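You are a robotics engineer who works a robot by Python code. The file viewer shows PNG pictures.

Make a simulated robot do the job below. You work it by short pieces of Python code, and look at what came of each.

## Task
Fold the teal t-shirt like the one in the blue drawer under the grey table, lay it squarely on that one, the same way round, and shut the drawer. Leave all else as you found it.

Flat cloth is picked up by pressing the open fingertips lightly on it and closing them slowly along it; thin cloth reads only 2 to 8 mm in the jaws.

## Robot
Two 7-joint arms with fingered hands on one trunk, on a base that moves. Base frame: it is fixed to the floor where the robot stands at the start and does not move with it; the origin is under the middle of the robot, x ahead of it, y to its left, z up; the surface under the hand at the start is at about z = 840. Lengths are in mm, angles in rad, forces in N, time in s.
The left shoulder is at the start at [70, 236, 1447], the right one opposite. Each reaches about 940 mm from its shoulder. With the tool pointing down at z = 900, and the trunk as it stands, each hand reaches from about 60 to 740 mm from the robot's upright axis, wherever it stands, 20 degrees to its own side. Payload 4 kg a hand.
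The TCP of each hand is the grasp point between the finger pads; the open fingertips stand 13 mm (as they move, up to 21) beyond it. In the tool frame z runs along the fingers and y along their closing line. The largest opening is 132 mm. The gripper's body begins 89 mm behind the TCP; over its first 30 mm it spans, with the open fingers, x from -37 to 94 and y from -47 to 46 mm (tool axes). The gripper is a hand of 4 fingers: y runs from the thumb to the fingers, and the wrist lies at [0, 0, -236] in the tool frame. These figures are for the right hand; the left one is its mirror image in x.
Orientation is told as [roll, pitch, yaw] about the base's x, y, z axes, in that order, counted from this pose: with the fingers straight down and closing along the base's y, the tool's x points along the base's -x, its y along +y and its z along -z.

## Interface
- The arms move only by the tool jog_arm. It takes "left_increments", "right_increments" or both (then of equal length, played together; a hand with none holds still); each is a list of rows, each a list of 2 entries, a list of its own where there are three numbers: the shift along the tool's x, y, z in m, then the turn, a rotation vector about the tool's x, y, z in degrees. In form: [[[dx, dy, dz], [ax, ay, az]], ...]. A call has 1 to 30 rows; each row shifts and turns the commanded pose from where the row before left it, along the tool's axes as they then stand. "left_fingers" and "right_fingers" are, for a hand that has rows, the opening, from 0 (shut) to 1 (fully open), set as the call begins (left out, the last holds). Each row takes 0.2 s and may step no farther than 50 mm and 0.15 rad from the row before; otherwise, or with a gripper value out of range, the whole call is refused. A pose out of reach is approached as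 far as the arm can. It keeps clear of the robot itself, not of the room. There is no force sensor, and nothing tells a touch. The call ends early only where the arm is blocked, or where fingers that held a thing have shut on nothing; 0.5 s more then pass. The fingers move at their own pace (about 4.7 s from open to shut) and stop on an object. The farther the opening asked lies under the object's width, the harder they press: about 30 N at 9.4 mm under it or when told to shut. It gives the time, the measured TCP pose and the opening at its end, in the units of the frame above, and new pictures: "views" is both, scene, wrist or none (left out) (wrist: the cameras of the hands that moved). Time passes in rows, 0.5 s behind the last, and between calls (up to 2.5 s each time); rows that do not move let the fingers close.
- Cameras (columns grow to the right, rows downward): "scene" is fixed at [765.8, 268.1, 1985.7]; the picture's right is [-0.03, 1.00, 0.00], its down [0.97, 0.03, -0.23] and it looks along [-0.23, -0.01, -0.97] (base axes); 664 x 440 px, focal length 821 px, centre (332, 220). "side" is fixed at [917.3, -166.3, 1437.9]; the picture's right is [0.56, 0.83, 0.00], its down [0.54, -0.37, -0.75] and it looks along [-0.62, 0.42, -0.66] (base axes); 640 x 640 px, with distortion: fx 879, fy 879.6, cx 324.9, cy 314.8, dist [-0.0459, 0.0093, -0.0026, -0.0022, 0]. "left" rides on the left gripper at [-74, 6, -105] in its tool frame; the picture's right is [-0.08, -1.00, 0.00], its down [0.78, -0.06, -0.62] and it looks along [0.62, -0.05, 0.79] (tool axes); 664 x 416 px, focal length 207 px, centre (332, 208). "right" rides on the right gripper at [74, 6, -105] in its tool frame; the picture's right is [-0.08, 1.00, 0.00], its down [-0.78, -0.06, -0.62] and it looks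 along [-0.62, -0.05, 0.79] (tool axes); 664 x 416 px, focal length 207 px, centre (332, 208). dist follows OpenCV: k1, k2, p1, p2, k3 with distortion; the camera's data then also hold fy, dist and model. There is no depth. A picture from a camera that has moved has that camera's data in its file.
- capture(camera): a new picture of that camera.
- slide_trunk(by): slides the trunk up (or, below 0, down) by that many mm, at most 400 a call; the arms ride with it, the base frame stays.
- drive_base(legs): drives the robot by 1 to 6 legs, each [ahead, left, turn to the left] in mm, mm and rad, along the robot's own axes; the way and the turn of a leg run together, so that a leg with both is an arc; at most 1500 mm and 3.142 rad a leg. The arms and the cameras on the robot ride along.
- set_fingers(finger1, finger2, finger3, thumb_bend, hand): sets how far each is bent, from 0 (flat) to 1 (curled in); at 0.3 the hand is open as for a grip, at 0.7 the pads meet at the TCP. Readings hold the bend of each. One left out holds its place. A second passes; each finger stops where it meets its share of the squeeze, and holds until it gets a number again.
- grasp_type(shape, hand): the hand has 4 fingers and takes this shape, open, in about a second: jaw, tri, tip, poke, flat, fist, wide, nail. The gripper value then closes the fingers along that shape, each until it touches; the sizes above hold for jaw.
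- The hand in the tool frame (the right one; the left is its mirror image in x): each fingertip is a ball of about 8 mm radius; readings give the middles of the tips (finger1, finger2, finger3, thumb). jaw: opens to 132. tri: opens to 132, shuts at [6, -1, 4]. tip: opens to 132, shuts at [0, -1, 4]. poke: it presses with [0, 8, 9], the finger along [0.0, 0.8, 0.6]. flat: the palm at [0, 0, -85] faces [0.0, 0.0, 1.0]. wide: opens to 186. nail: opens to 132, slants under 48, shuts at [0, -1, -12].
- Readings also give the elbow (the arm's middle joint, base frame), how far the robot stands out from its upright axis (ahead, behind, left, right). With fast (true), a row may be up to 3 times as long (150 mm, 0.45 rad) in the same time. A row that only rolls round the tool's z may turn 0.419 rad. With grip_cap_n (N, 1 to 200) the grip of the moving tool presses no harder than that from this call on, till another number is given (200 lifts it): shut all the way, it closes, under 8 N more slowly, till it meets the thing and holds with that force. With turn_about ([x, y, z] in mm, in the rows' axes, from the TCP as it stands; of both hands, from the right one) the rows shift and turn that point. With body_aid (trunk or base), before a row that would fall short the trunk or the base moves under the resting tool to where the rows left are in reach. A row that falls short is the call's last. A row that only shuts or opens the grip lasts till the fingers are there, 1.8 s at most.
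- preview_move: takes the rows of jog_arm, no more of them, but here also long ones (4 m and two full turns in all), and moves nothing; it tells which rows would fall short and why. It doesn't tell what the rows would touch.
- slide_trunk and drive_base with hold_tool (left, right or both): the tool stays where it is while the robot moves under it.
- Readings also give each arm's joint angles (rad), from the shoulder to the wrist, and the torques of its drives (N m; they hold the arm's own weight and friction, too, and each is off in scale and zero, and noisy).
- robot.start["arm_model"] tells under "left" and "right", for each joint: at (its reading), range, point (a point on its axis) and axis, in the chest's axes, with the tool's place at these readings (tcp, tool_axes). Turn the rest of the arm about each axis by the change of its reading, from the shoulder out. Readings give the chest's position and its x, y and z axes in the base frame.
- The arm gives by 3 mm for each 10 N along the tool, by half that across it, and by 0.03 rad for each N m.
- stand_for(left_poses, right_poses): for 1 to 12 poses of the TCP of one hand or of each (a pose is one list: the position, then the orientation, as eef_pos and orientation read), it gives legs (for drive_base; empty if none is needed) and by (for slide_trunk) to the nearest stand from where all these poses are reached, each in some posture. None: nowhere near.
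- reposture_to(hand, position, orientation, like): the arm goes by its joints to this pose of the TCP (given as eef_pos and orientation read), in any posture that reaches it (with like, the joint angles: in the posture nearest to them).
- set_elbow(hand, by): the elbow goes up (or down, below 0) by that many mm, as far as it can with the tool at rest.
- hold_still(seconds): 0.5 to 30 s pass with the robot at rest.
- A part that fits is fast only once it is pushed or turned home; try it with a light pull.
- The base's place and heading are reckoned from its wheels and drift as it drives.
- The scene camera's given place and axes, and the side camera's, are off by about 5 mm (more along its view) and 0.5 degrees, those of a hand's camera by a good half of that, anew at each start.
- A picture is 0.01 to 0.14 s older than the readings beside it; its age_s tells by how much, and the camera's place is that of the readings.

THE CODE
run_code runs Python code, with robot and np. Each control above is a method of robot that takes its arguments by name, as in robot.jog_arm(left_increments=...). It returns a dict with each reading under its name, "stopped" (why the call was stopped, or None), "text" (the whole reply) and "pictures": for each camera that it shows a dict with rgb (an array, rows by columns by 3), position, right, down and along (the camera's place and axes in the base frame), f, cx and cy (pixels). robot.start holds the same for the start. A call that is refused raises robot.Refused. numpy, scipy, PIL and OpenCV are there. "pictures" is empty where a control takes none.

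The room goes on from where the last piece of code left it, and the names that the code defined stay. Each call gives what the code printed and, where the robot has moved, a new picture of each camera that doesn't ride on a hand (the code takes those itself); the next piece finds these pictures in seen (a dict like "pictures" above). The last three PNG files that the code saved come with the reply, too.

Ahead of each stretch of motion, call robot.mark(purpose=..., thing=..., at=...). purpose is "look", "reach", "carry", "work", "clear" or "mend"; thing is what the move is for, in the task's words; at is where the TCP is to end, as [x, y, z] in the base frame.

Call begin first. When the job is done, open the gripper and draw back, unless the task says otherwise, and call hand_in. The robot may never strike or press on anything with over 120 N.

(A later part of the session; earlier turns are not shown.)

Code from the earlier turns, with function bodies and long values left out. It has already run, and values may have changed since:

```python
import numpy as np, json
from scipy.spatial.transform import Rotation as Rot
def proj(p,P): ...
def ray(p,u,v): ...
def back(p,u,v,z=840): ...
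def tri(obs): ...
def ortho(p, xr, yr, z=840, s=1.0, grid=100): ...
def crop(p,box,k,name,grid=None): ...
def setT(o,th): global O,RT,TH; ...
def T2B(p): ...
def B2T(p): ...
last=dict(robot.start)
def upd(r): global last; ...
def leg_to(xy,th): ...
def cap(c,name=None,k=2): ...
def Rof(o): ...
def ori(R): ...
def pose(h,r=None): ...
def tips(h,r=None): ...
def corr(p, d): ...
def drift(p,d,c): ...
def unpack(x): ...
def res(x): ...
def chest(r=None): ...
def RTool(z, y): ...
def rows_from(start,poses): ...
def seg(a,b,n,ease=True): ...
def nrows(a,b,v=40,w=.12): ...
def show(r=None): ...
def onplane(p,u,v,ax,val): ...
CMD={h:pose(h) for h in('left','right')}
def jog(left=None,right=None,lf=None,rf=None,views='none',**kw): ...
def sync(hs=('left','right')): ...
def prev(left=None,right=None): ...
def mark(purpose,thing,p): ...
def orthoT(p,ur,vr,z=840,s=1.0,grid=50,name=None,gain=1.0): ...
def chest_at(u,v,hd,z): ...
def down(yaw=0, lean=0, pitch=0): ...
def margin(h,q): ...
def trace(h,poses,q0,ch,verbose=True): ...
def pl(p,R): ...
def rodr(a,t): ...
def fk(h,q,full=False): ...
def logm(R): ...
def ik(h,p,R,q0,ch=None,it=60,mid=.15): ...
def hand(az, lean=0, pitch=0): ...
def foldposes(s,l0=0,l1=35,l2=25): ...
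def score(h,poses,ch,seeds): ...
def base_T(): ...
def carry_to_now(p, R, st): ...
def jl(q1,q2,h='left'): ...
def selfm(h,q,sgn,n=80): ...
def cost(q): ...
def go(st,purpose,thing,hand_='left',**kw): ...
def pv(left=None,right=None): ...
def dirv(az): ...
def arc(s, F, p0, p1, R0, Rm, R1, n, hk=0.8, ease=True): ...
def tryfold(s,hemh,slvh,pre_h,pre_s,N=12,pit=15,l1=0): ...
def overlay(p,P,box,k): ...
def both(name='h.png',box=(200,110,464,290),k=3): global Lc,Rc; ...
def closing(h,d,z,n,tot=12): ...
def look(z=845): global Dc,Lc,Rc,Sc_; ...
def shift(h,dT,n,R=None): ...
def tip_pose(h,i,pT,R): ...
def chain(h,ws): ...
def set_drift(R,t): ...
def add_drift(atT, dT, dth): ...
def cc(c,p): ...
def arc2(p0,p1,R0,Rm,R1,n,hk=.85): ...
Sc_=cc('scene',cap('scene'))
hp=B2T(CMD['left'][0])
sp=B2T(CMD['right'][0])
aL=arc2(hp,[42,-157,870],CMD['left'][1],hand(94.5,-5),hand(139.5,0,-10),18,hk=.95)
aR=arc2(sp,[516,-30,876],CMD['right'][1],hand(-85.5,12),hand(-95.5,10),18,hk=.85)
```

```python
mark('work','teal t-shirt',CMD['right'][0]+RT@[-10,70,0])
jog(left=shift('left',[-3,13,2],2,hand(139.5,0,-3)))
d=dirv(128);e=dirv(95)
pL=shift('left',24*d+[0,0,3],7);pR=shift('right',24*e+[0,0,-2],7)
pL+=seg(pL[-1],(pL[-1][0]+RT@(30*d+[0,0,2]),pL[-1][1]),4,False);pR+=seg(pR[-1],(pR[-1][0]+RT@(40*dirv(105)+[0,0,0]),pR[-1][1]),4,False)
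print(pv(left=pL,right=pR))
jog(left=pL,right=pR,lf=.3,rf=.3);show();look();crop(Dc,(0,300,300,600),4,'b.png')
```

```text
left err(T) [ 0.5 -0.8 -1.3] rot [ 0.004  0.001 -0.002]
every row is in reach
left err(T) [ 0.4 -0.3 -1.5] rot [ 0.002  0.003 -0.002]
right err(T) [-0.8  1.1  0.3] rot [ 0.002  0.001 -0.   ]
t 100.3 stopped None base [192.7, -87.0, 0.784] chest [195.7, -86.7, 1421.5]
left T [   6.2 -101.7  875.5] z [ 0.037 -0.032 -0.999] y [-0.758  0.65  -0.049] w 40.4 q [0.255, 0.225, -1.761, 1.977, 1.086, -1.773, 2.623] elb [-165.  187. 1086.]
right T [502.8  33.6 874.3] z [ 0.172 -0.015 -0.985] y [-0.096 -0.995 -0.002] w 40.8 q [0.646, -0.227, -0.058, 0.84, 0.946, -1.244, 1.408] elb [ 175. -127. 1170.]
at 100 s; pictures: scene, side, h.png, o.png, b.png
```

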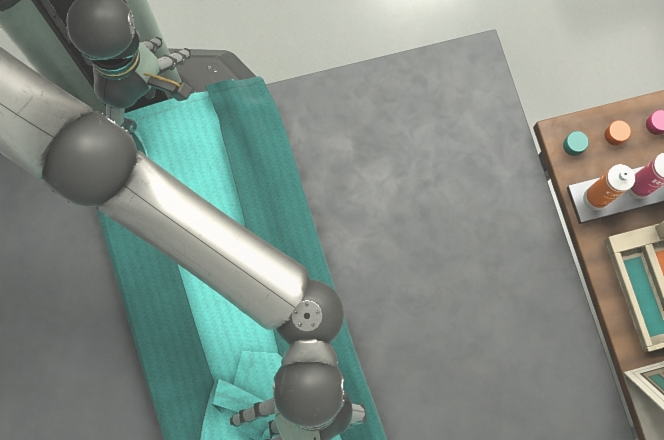

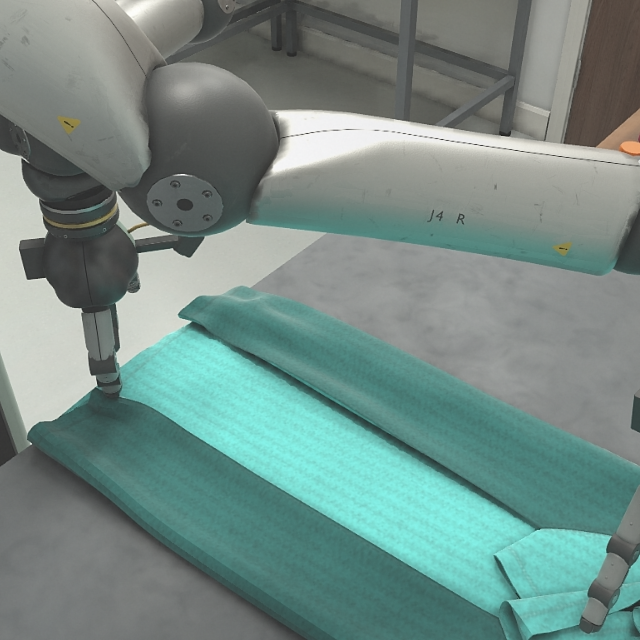

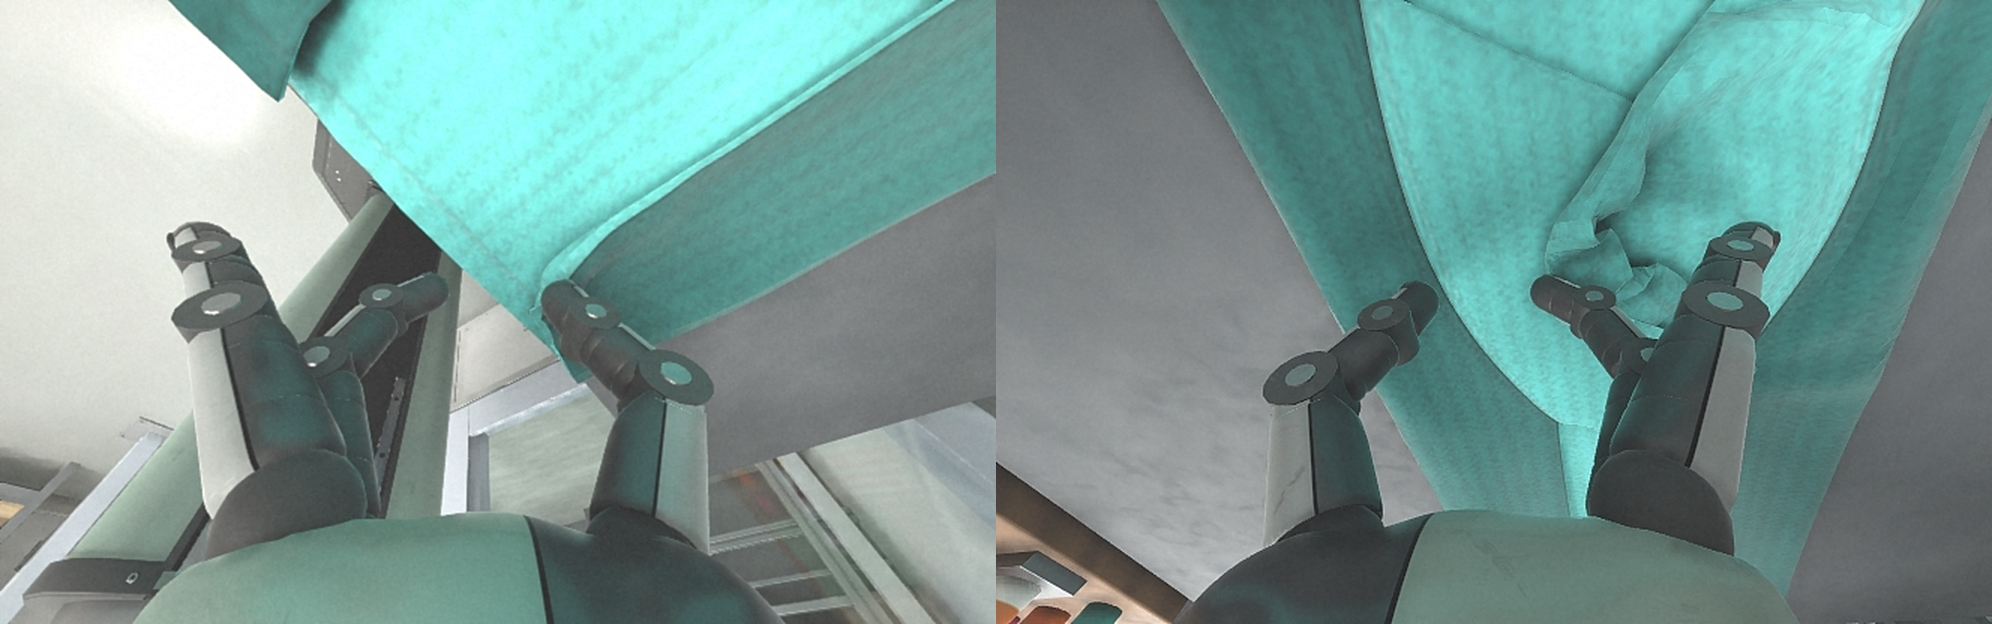

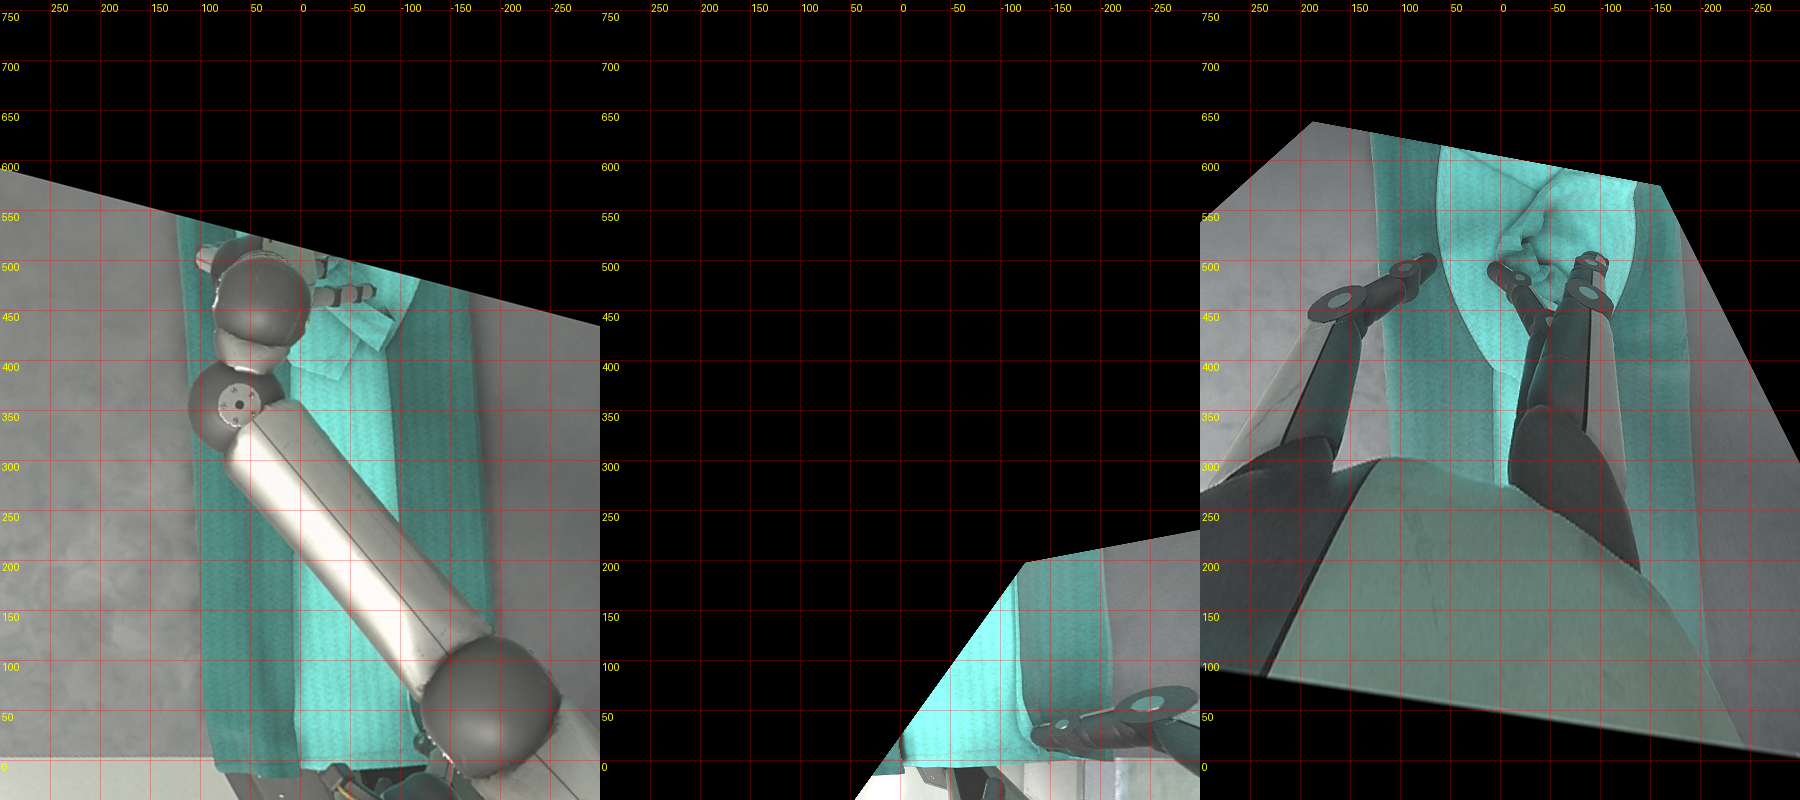

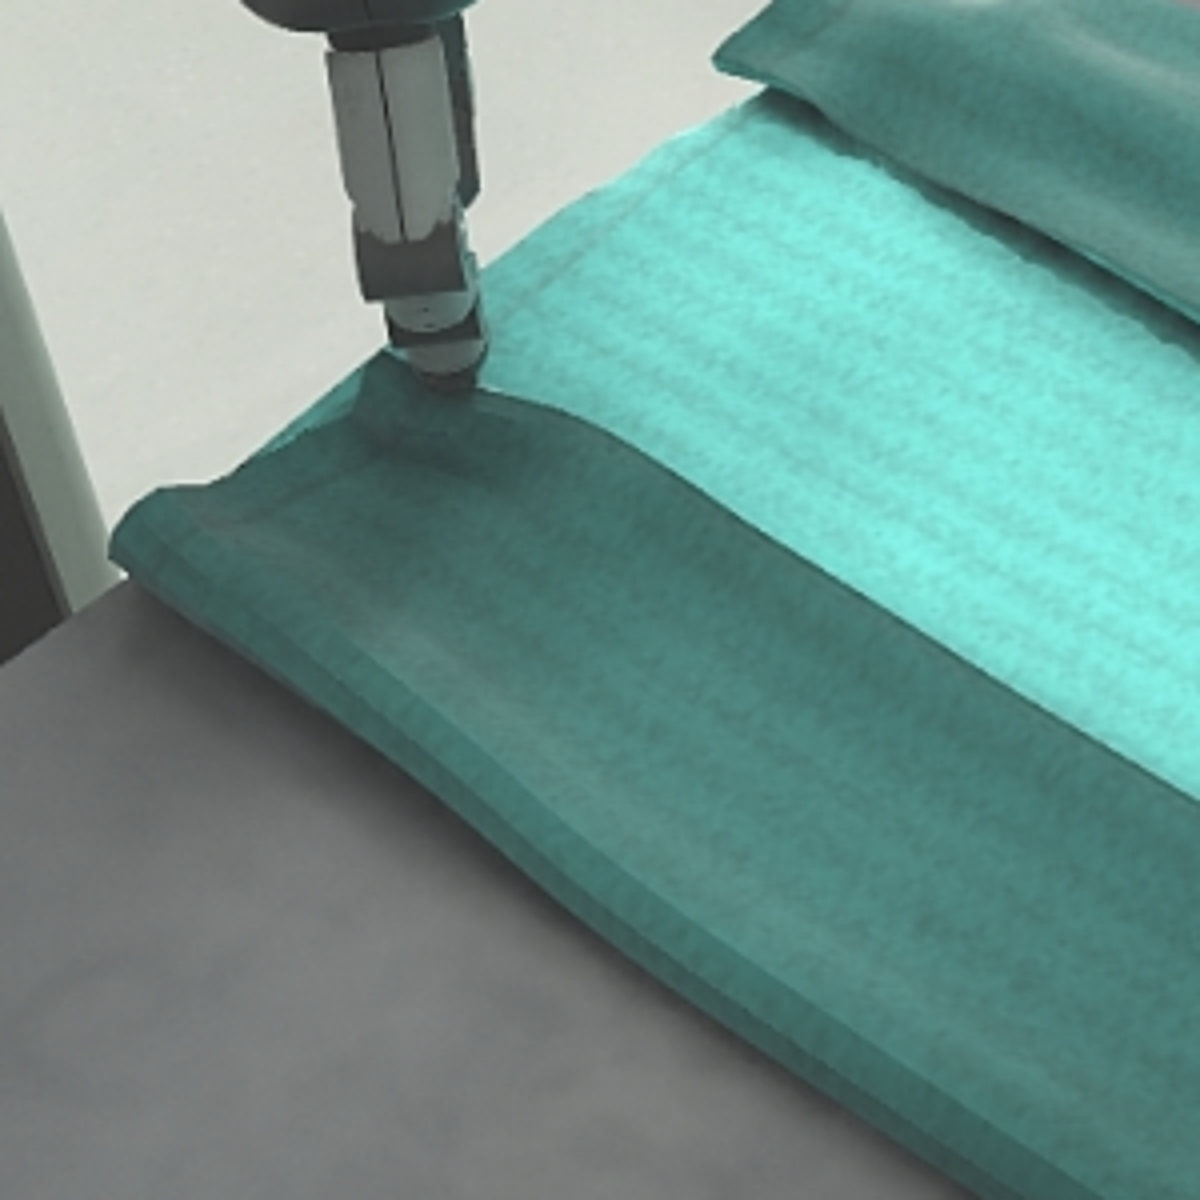

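```python
crop(Rc,(300,0,600,260),4,'a.png',20);crop(Dc,(440,490,640,640),6,'b.png',20);crop(Sc_,(170,330,330,440),7,'c.png',20)
print(B2T(tips('right')))
for o in([(Dc,500,603),(Sc_,218.5,379)],[(Dc,520,636),(Sc_,214,406)]):print(B2T(tri(o)[0]),tri(o)[1])
```

```text
[[515.301 -63.363 884.213]
 [501.452   5.412 869.11 ]
 [468.123 -65.04  881.302]
 [505.647  63.172 871.219]]
[408.597 -76.592 859.586] [2.2184673423118695, 2.218467342311793]
[437.888 -90.842 861.575] [6.381577718473181, 6.381577718473232]
at 100 s; pictures: a.png, b.png, c.png
```

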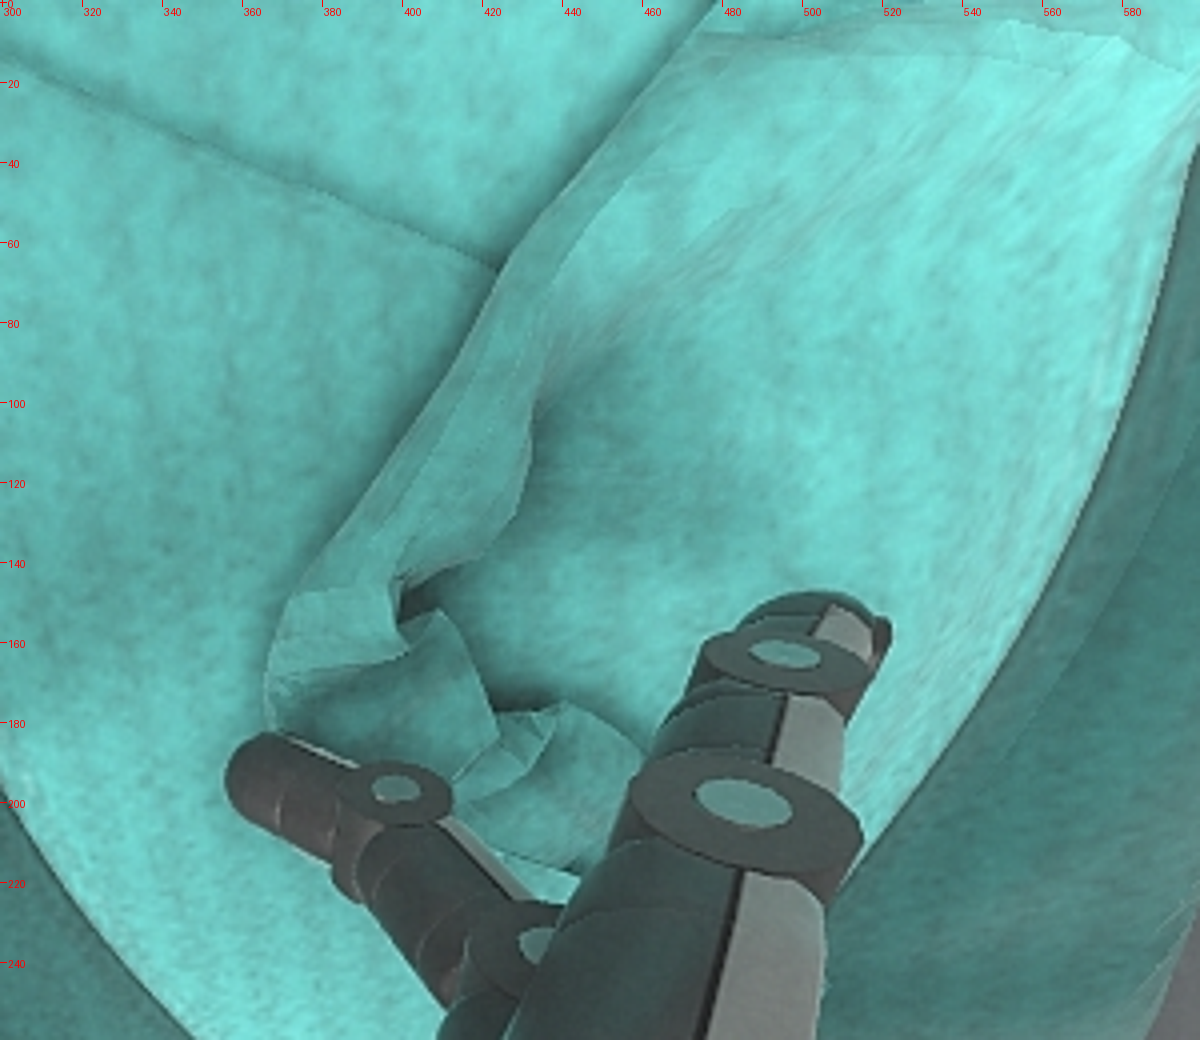

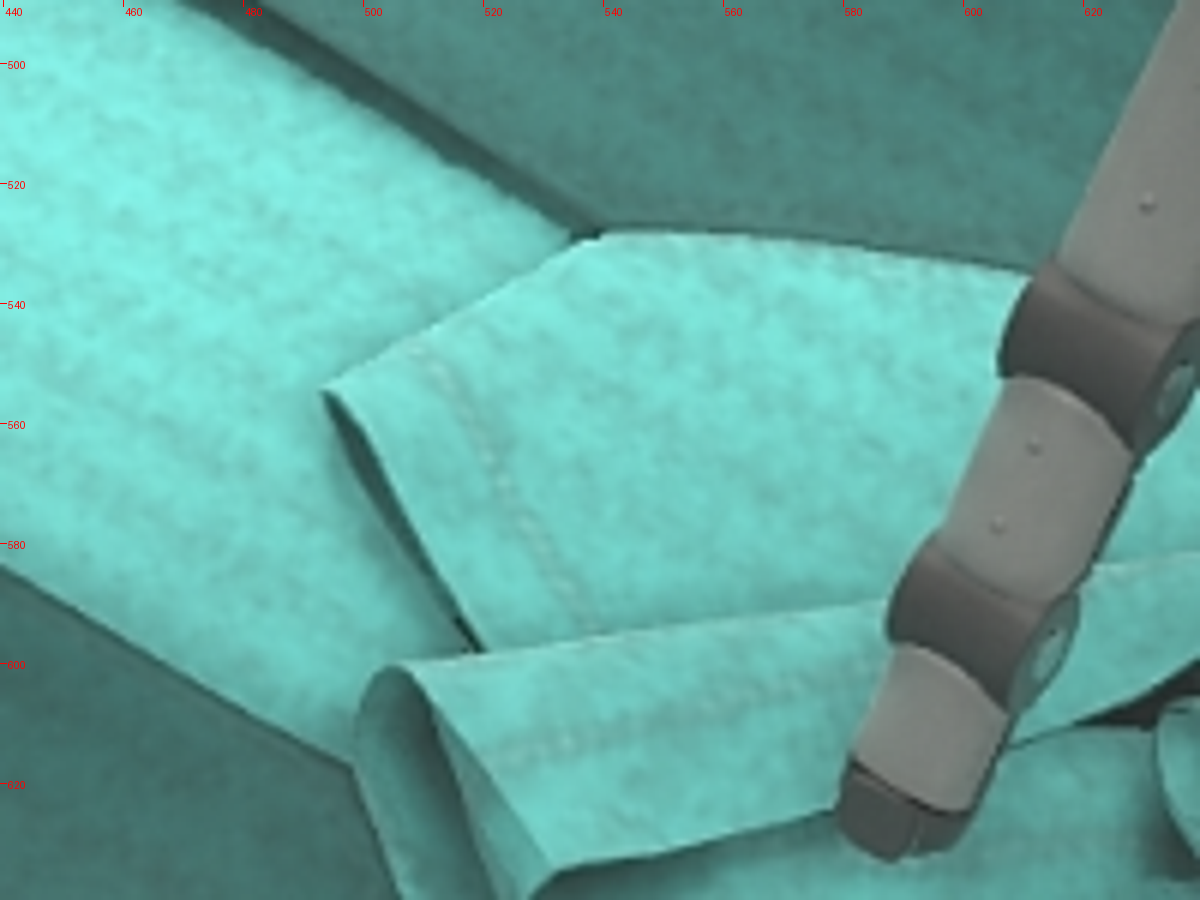

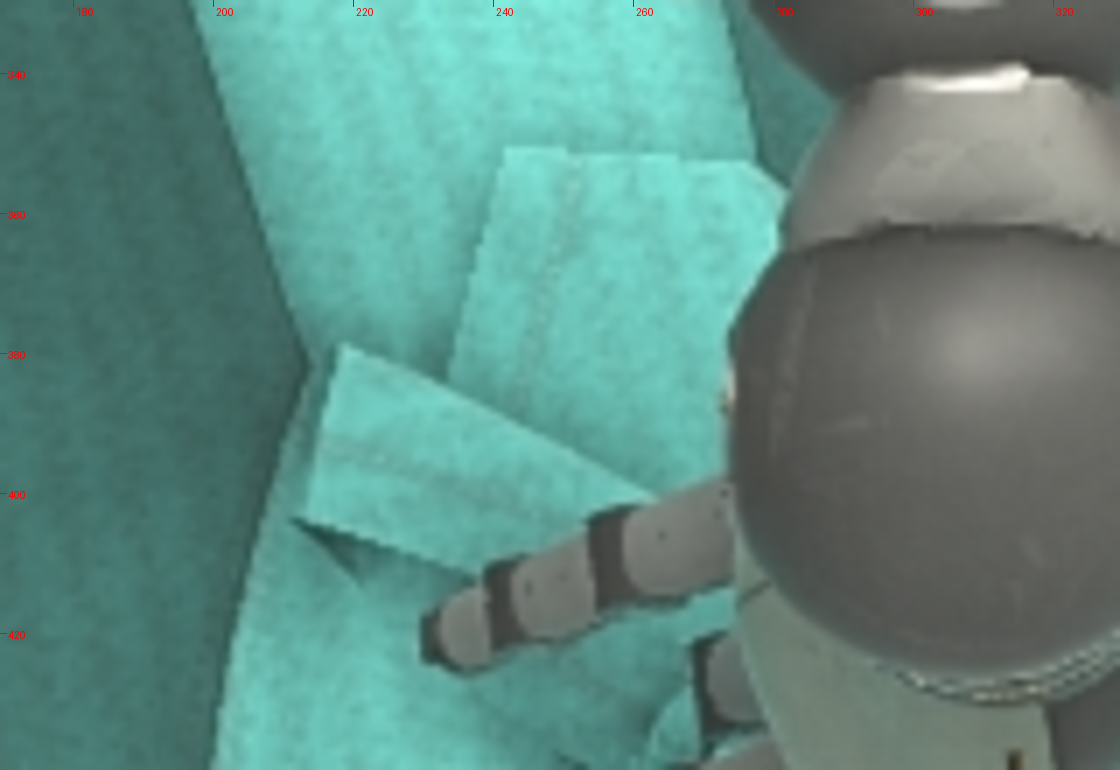

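```python
Rr=hand(-95.5,10,-7);Rl=hand(139.5,0,12)
pR=chain('right',[(tip_pose('right',1,[508,-25,886],Rr),2,False),(tip_pose('right',1,[512,-62,880],Rr),2,False),(tip_pose('right',1,[510,-62,862],Rr),2,False),(tip_pose('right',1,[492,30,861],Rr),10,False)])
pL=chain('left',[(tip_pose('left',3,[40,-60,875],Rl),3,False),(tip_pose('left',3,[42,-60,851.5],Rl),3,True)])
t=pv(left=pL,right=pR);print(t)
if 'every row' in t:
    mark('mend','teal t-shirt',pR[-1][0])
    jog(left=pL,right=pR);show();look();crop(Rc,(200,0,600,300),3,'b.png',20)
```

```text
every row is in reach
left err(T) [ 1.  -0.6  1.7] rot [-0.001 -0.009 -0.002]
right err(T) [-0.8  0.9 -0.9] rot [ 0.004 -0.001  0.   ]
t 104.8 stopped None base [192.7, -87.0, 0.784] chest [195.6, -87.4, 1421.2]
left T [ 22.2 -42.6 862.9] z [-0.149  0.134 -0.98 ] y [-0.744  0.637  0.201] w 39.2 q [0.141, 0.225, -1.414, 1.883, 0.592, -1.946, 2.751] elb [-190.  173. 1080.]
right T [491.8  58.4 868.6] z [ 0.184  0.108 -0.977] y [-0.074 -0.99  -0.124] w 40.8 q [0.543, -0.234, -0.03, 0.99, 0.714, -1.257, 1.574] elb [ 151. -139. 1149.]
at 105 s; pictures: scene, side, h.png, o.png, b.png
```

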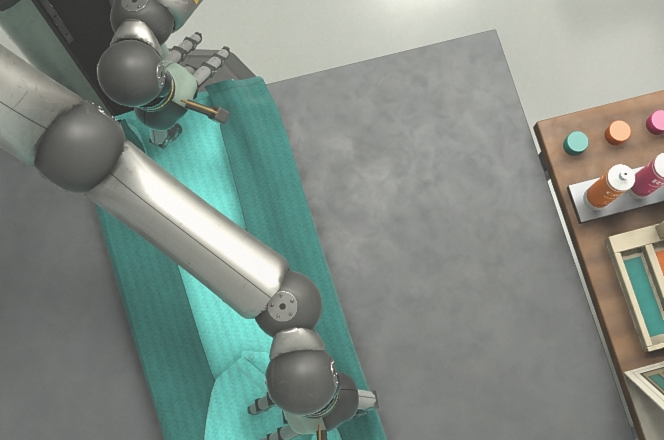

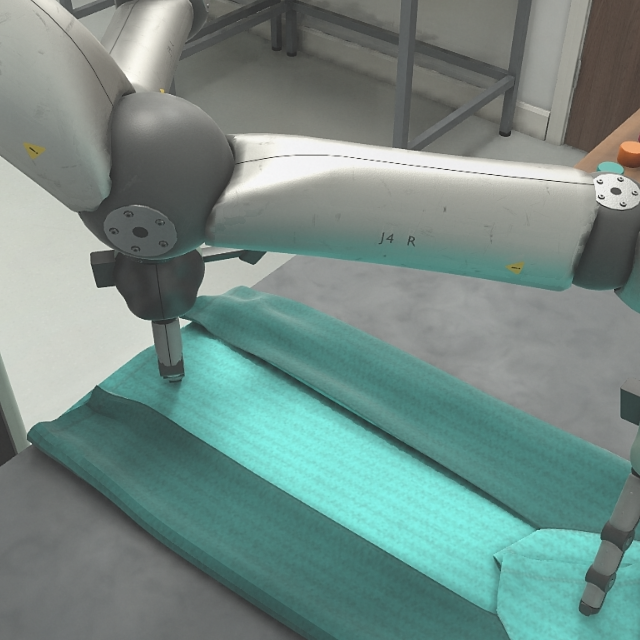

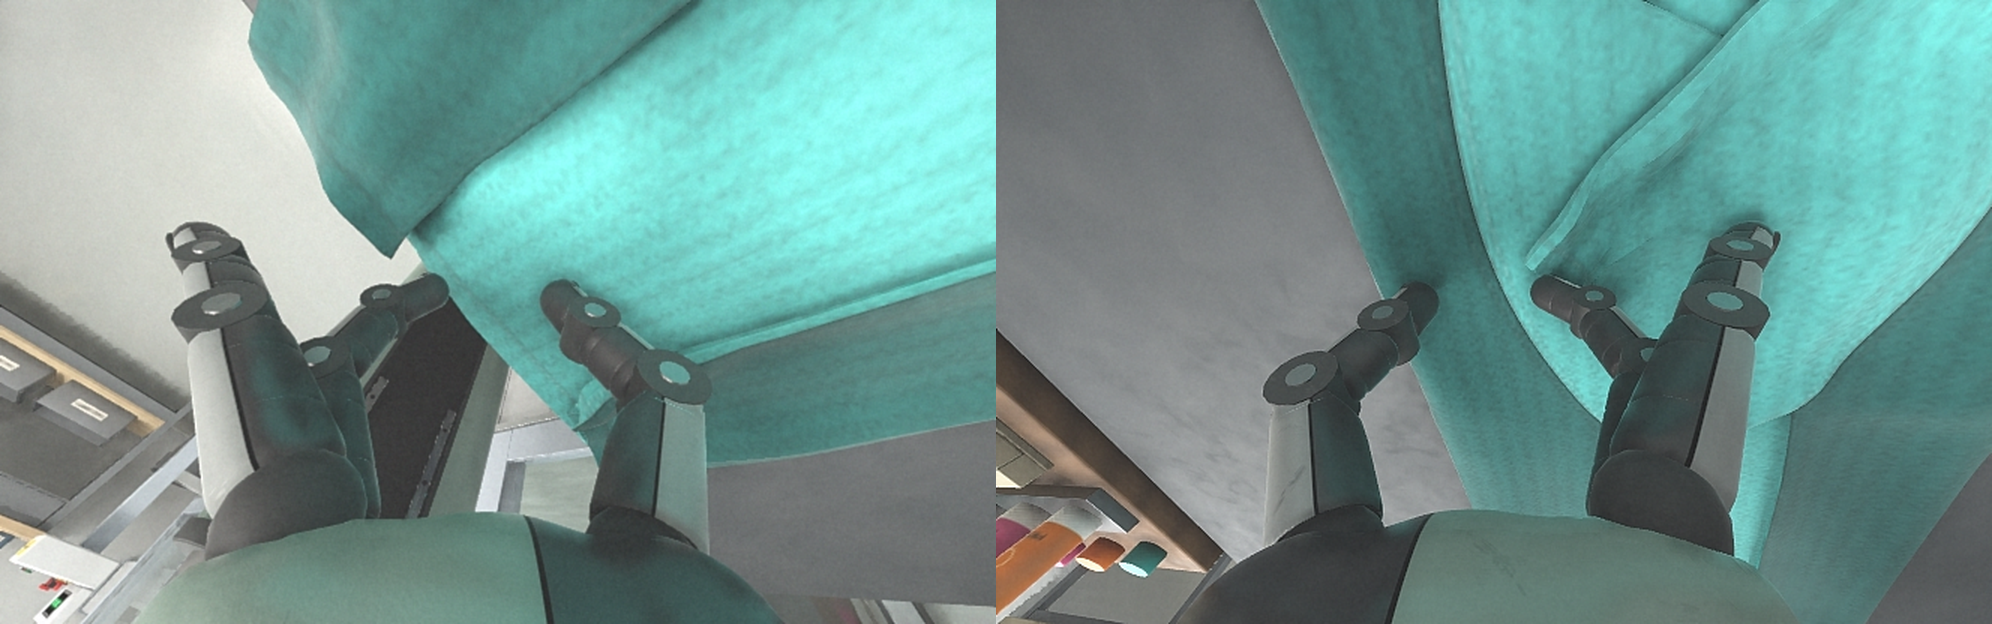

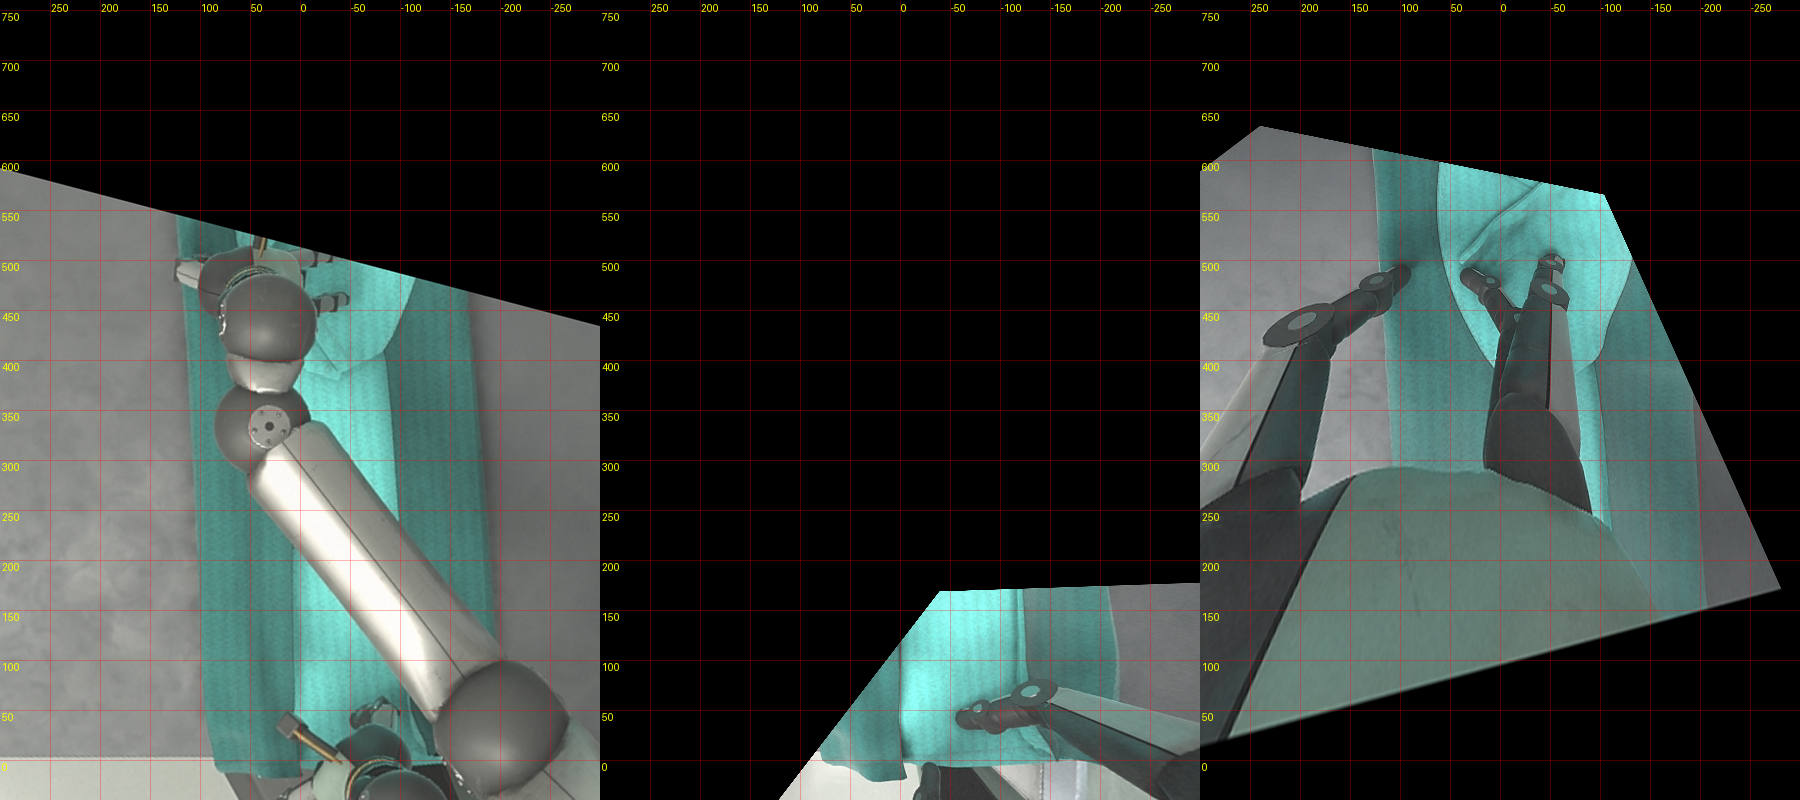

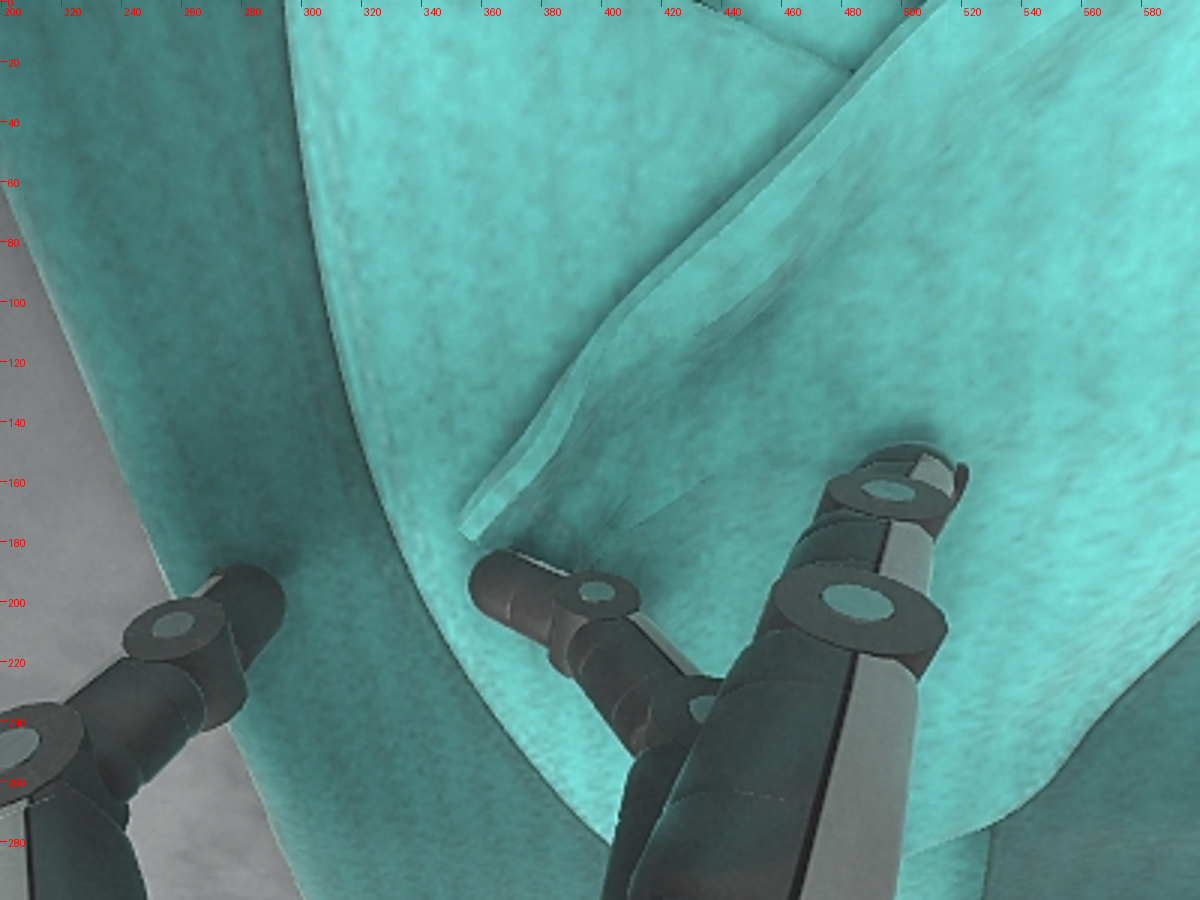

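```python
gR=(T2B([490,-20,985]),hand(-90,20))
pR=shift('right',[0,3,30],2);pR+=seg(pR[-1],gR,7)
pL=[CMD['left']]*2+shift('left',[-30,-2,0],6)
pL+=[(pL[-1][0]+[0,0,15],pL[-1][1]),(pL[-1][0]+[0,0,40],hand(139.5,0,6))]
t=pv(left=pL,right=pR);print(t)
if 'every row' in t:
    mark('work','teal t-shirt',pL[-1][0])
    jog(left=pL,right=pR);show();look(850);orthoT(Rc,(300,740),(-260,220),z=848,s=.45,name='b.png')
```

```text
every row is in reach
left err(T) [ 1.5 -0.1 -0.7] rot [-0.001  0.002 -0.001]
right err(T) [-0.6  0.4 -0.3] rot [0.007 0.005 0.002]
t 107.5 stopped None base [192.7, -87.0, 0.784] chest [196.4, -87.8, 1421.3]
left T [ -7.3 -44.2 900.5] z [-0.081  0.067 -0.994] y [-0.755  0.647  0.105] w 39.6 q [0.154, 0.342, -1.496, 2.11, 0.6, -1.941, 2.845] elb [-208.  208. 1088.]
right T [489.4 -19.6 984.7] z [ 0.337  0.007 -0.941] y [ 0.002 -1.    -0.007] w 40.8 q [0.499, 0.201, -0.616, 1.513, 1.1, -1.726, 1.527] elb [ 202. -262. 1132.]
at 108 s; pictures: scene, side, h.png, o.png, b.png
```

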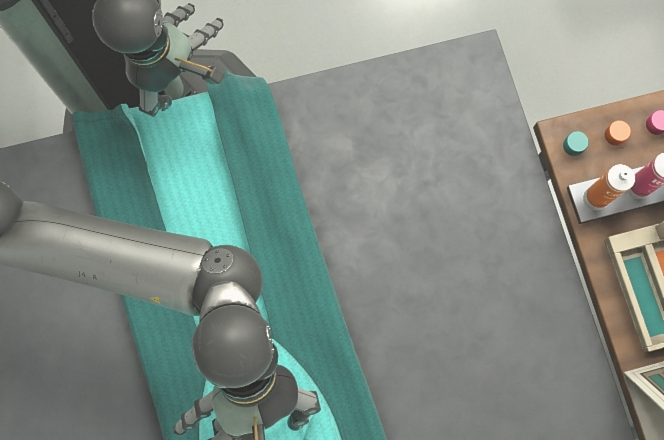

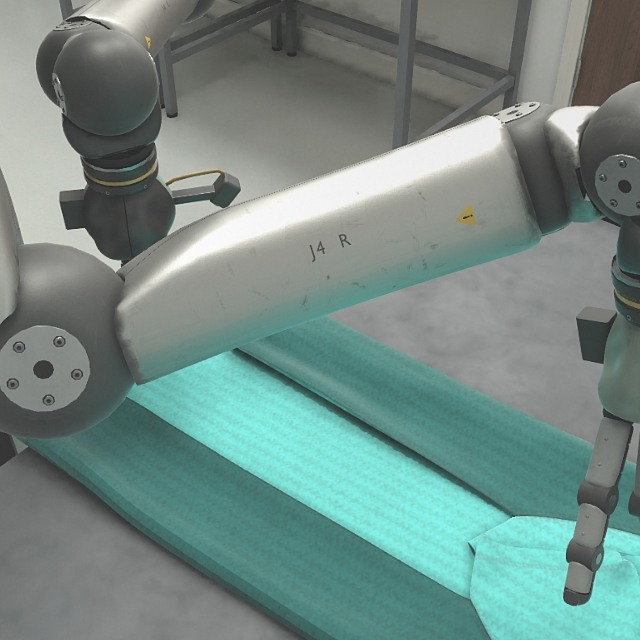

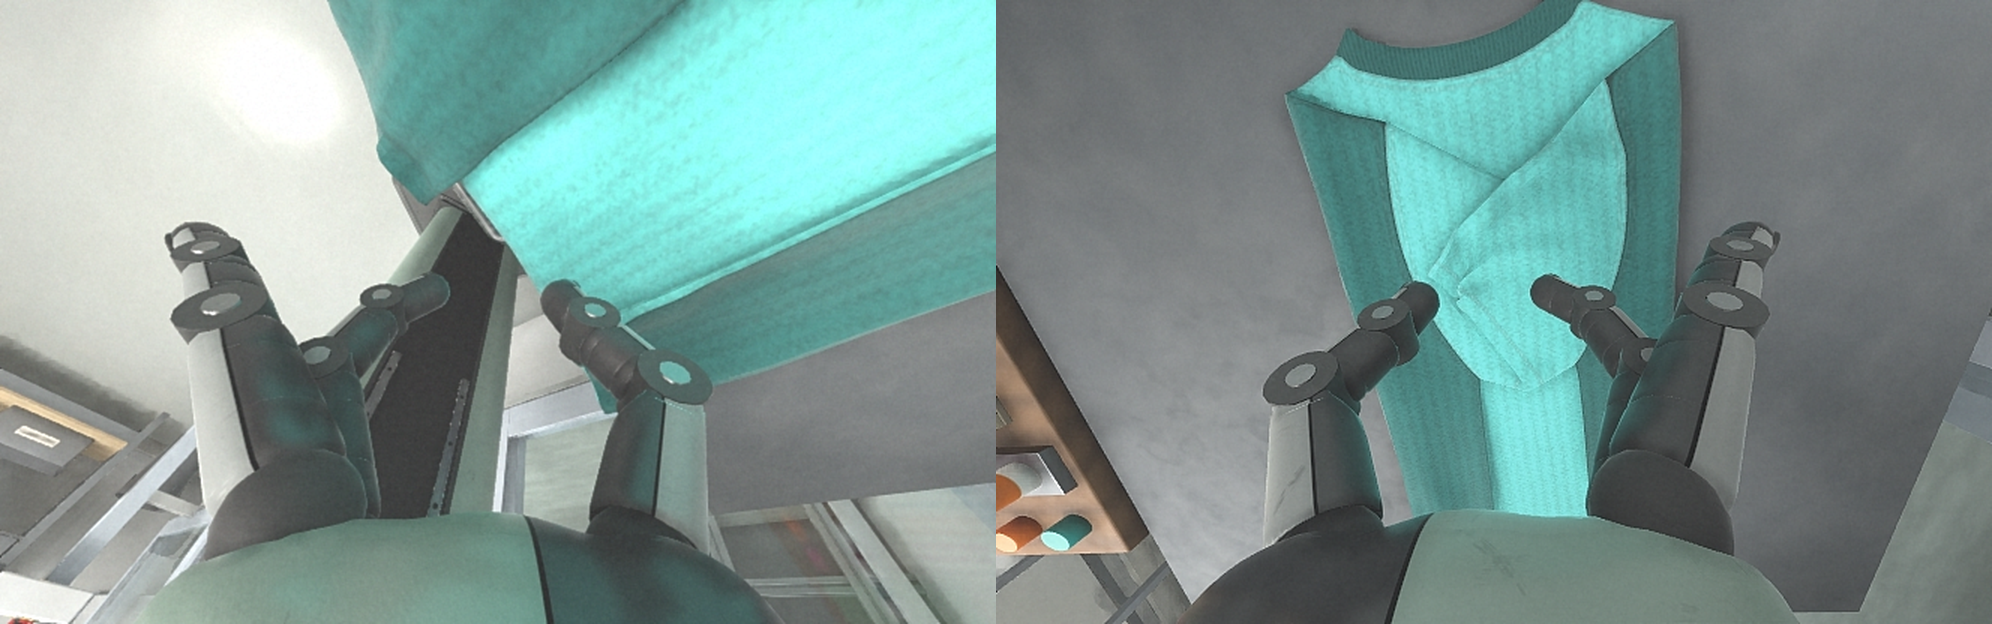

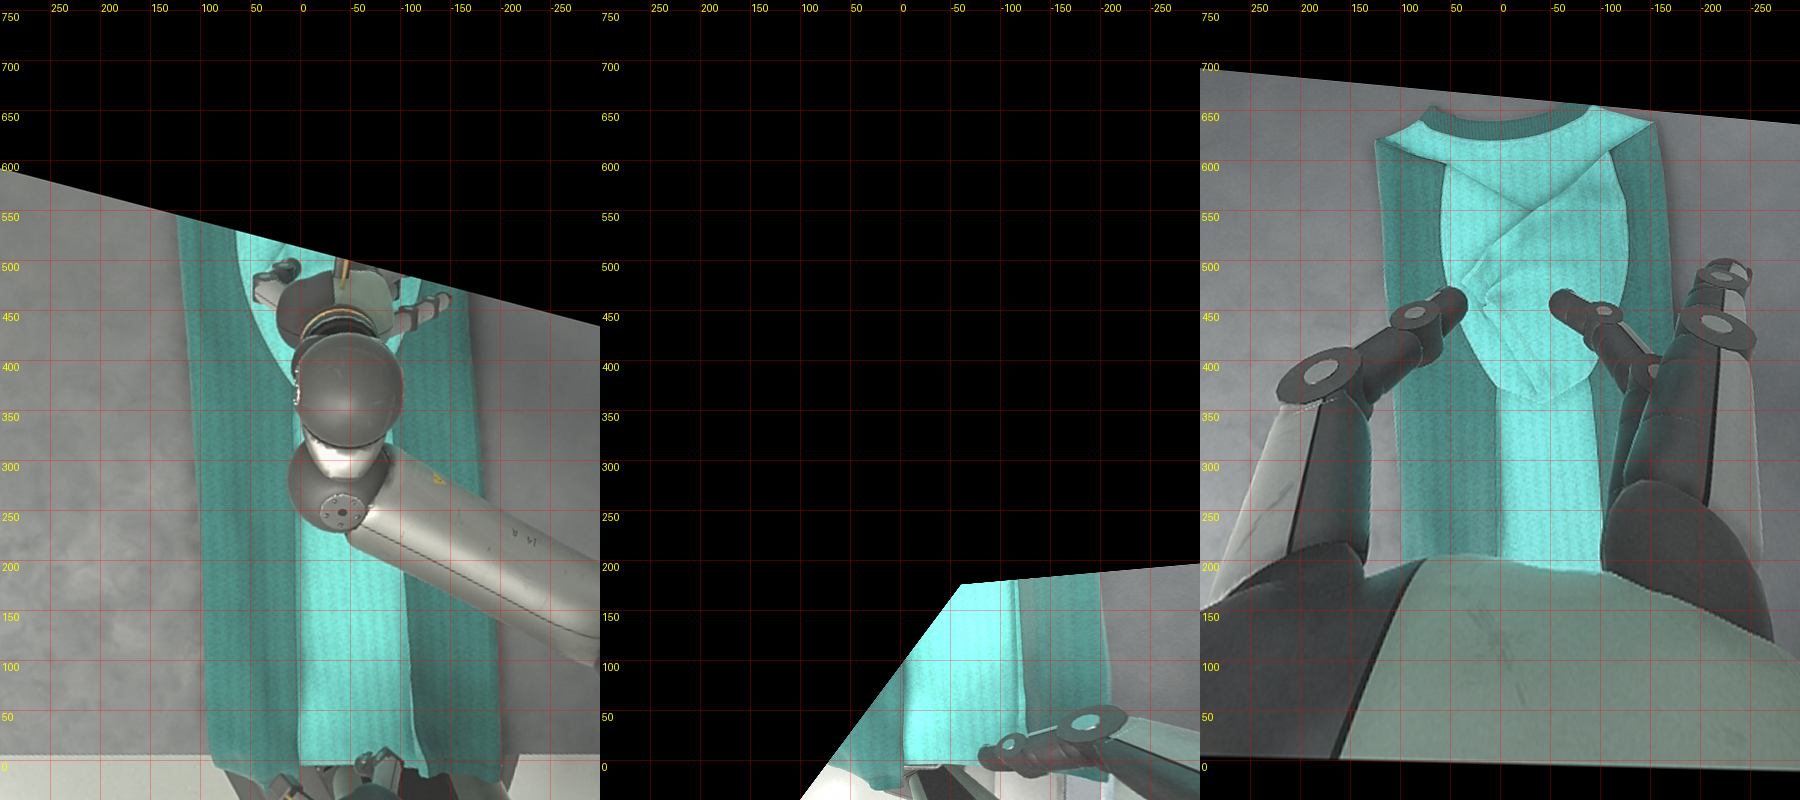

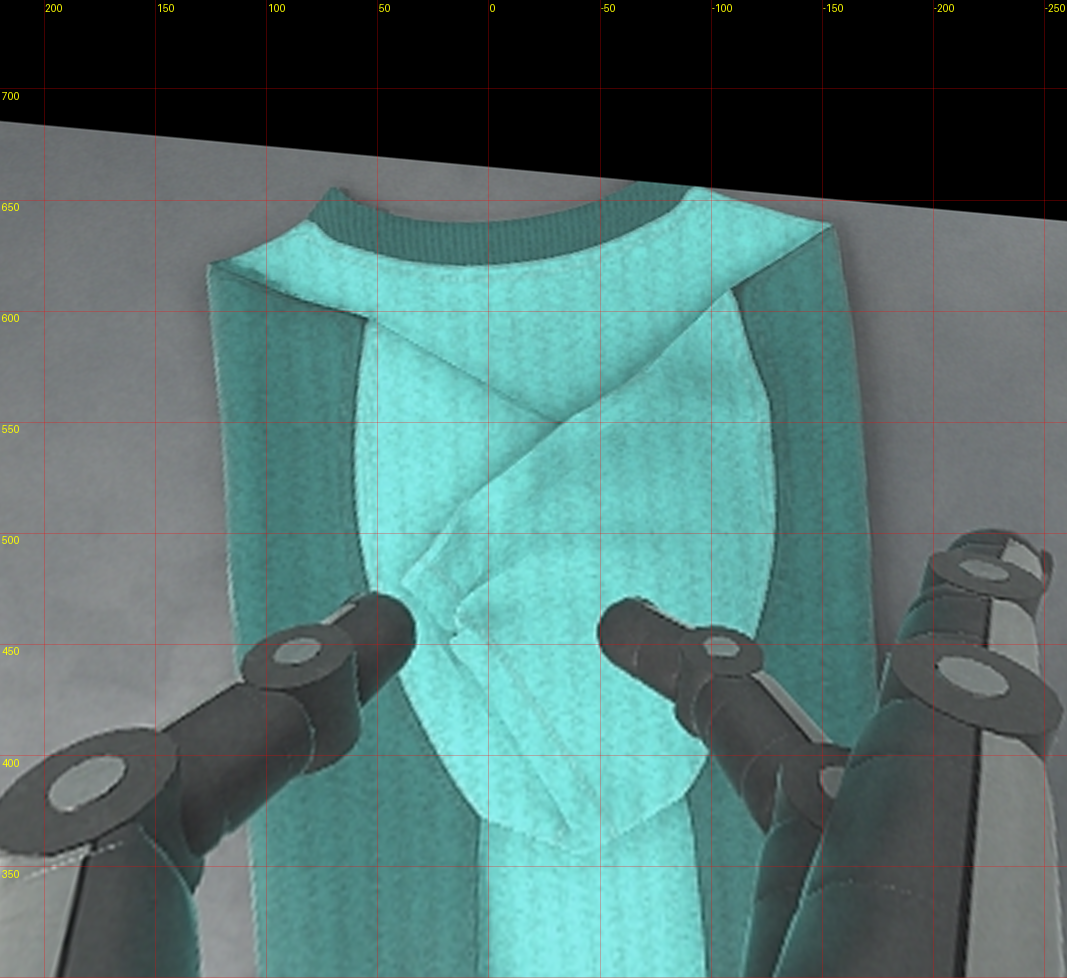

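```python
ST3=(-385,-55,.03)
go(ST3,'reach','teal t-shirt')
upd(robot.grasp_type(shape='jaw',hand='left'));upd(robot.grasp_type(shape='jaw',hand='right'))
def fwd(phi,yaw=0,roll=0):
    a=np.radians(phi);d=dirv(yaw);R=RTool(d*np.cos(a)+[0,0,-np.sin(a)],d*np.sin(a)+[0,0,np.cos(a)])
    return R@Rot.from_rotvec([0,0,np.radians(roll)]).as_matrix()
gL=(T2B([-90,60,865]),fwd(30,3));gR=(T2B([-90,-178,865]),fwd(30,3))
wR=(T2B([-60,-200,930]),fwd(45,-15))
n=max(nrows(CMD['left'],gL,40,.13),nrows(CMD['right'],gR,40,.13));print(n)
pL=seg(CMD['left'],gL,n);pR=seg(CMD['right'],gR,n)
def lowest(h,path):
    return [ (B2T(p+np.array(last[h+'_fingertips'])@R.T)[[1,3]][:,[0,2]]).round(0).ravel().tolist() for p,R in path[::2]]
print(lowest('right',pR));print(lowest('left',pL))
print(pv(left=pL,right=pR))
look(850)
```

```text
[-197.08790340577818, 133.76908693170165, -0.4760000000000001]
t 109.9 stopped None base [-40.8, -73.5, 0.314] chest [-40.4, -73.3, 1421.4]
left T [-207.3  -43.3  900.4] z [-0.042  0.096 -0.994] y [-0.383  0.918  0.105] w 39.6 q [0.154, 0.342, -1.497, 2.11, 0.6, -1.943, 2.845] elb [-272.  273. 1088.]
right T [ 247.3 -244.8  984.2] z [ 0.307 -0.151 -0.94 ] y [-0.449 -0.894 -0.003] w 40.8 q [0.499, 0.202, -0.621, 1.511, 1.1, -1.724, 1.529] elb [-118. -332. 1132.]
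(np.float64(-382.4779725270937), np.float64(-54.01949670388003), np.float64(0.03600000000000003))
17
[[208.0, 977.0, 263.0, 972.0], [186.0, 973.0, 219.0, 953.0], [159.0, 968.0, 165.0, 930.0], [128.0, 964.0, 106.0, 903.0], [93.0, 958.0, 47.0, 876.0], [56.0, 952.0, -8.0, 850.0], [17.0, 943.0, -55.0, 829.0], [-19.0, 934.0, -94.0, 812.0], [-49.0, 925.0, -121.0, 801.0]]
[[-228.0, 904.0, -177.0, 885.0], [-204.0, 906.0, -177.0, 876.0], [-175.0, 909.0, -177.0, 865.0], [-145.0, 914.0, -174.0, 851.0], [-115.0, 919.0, -169.0, 836.0], [-90.0, 923.0, -161.0, 823.0], [-71.0, 926.0, -149.0, 812.0], [-57.0, 927.0, -136.0, 803.0], [-49.0, 927.0, -124.0, 798.0]]
left hand would fall short: row 8 (row 8: joint 6 at its end (1 is at the shoulder); short by 10.0 mm and 0.14 rad; another posture of the arm reaches the last pose; with body_aid the robot looks for a place from which the rows are in reach) | right hand would fall short: row 14, 16 (row 14: joint 3, 7 at its end (1 is at the shoulder); short by 22.0 mm and 0.122 rad; another posture of the arm reaches the last pose; with body_aid the robot looks for a place from which the rows are in reach)
at 112 s; pictures: scene, side, h.png, o.png
```

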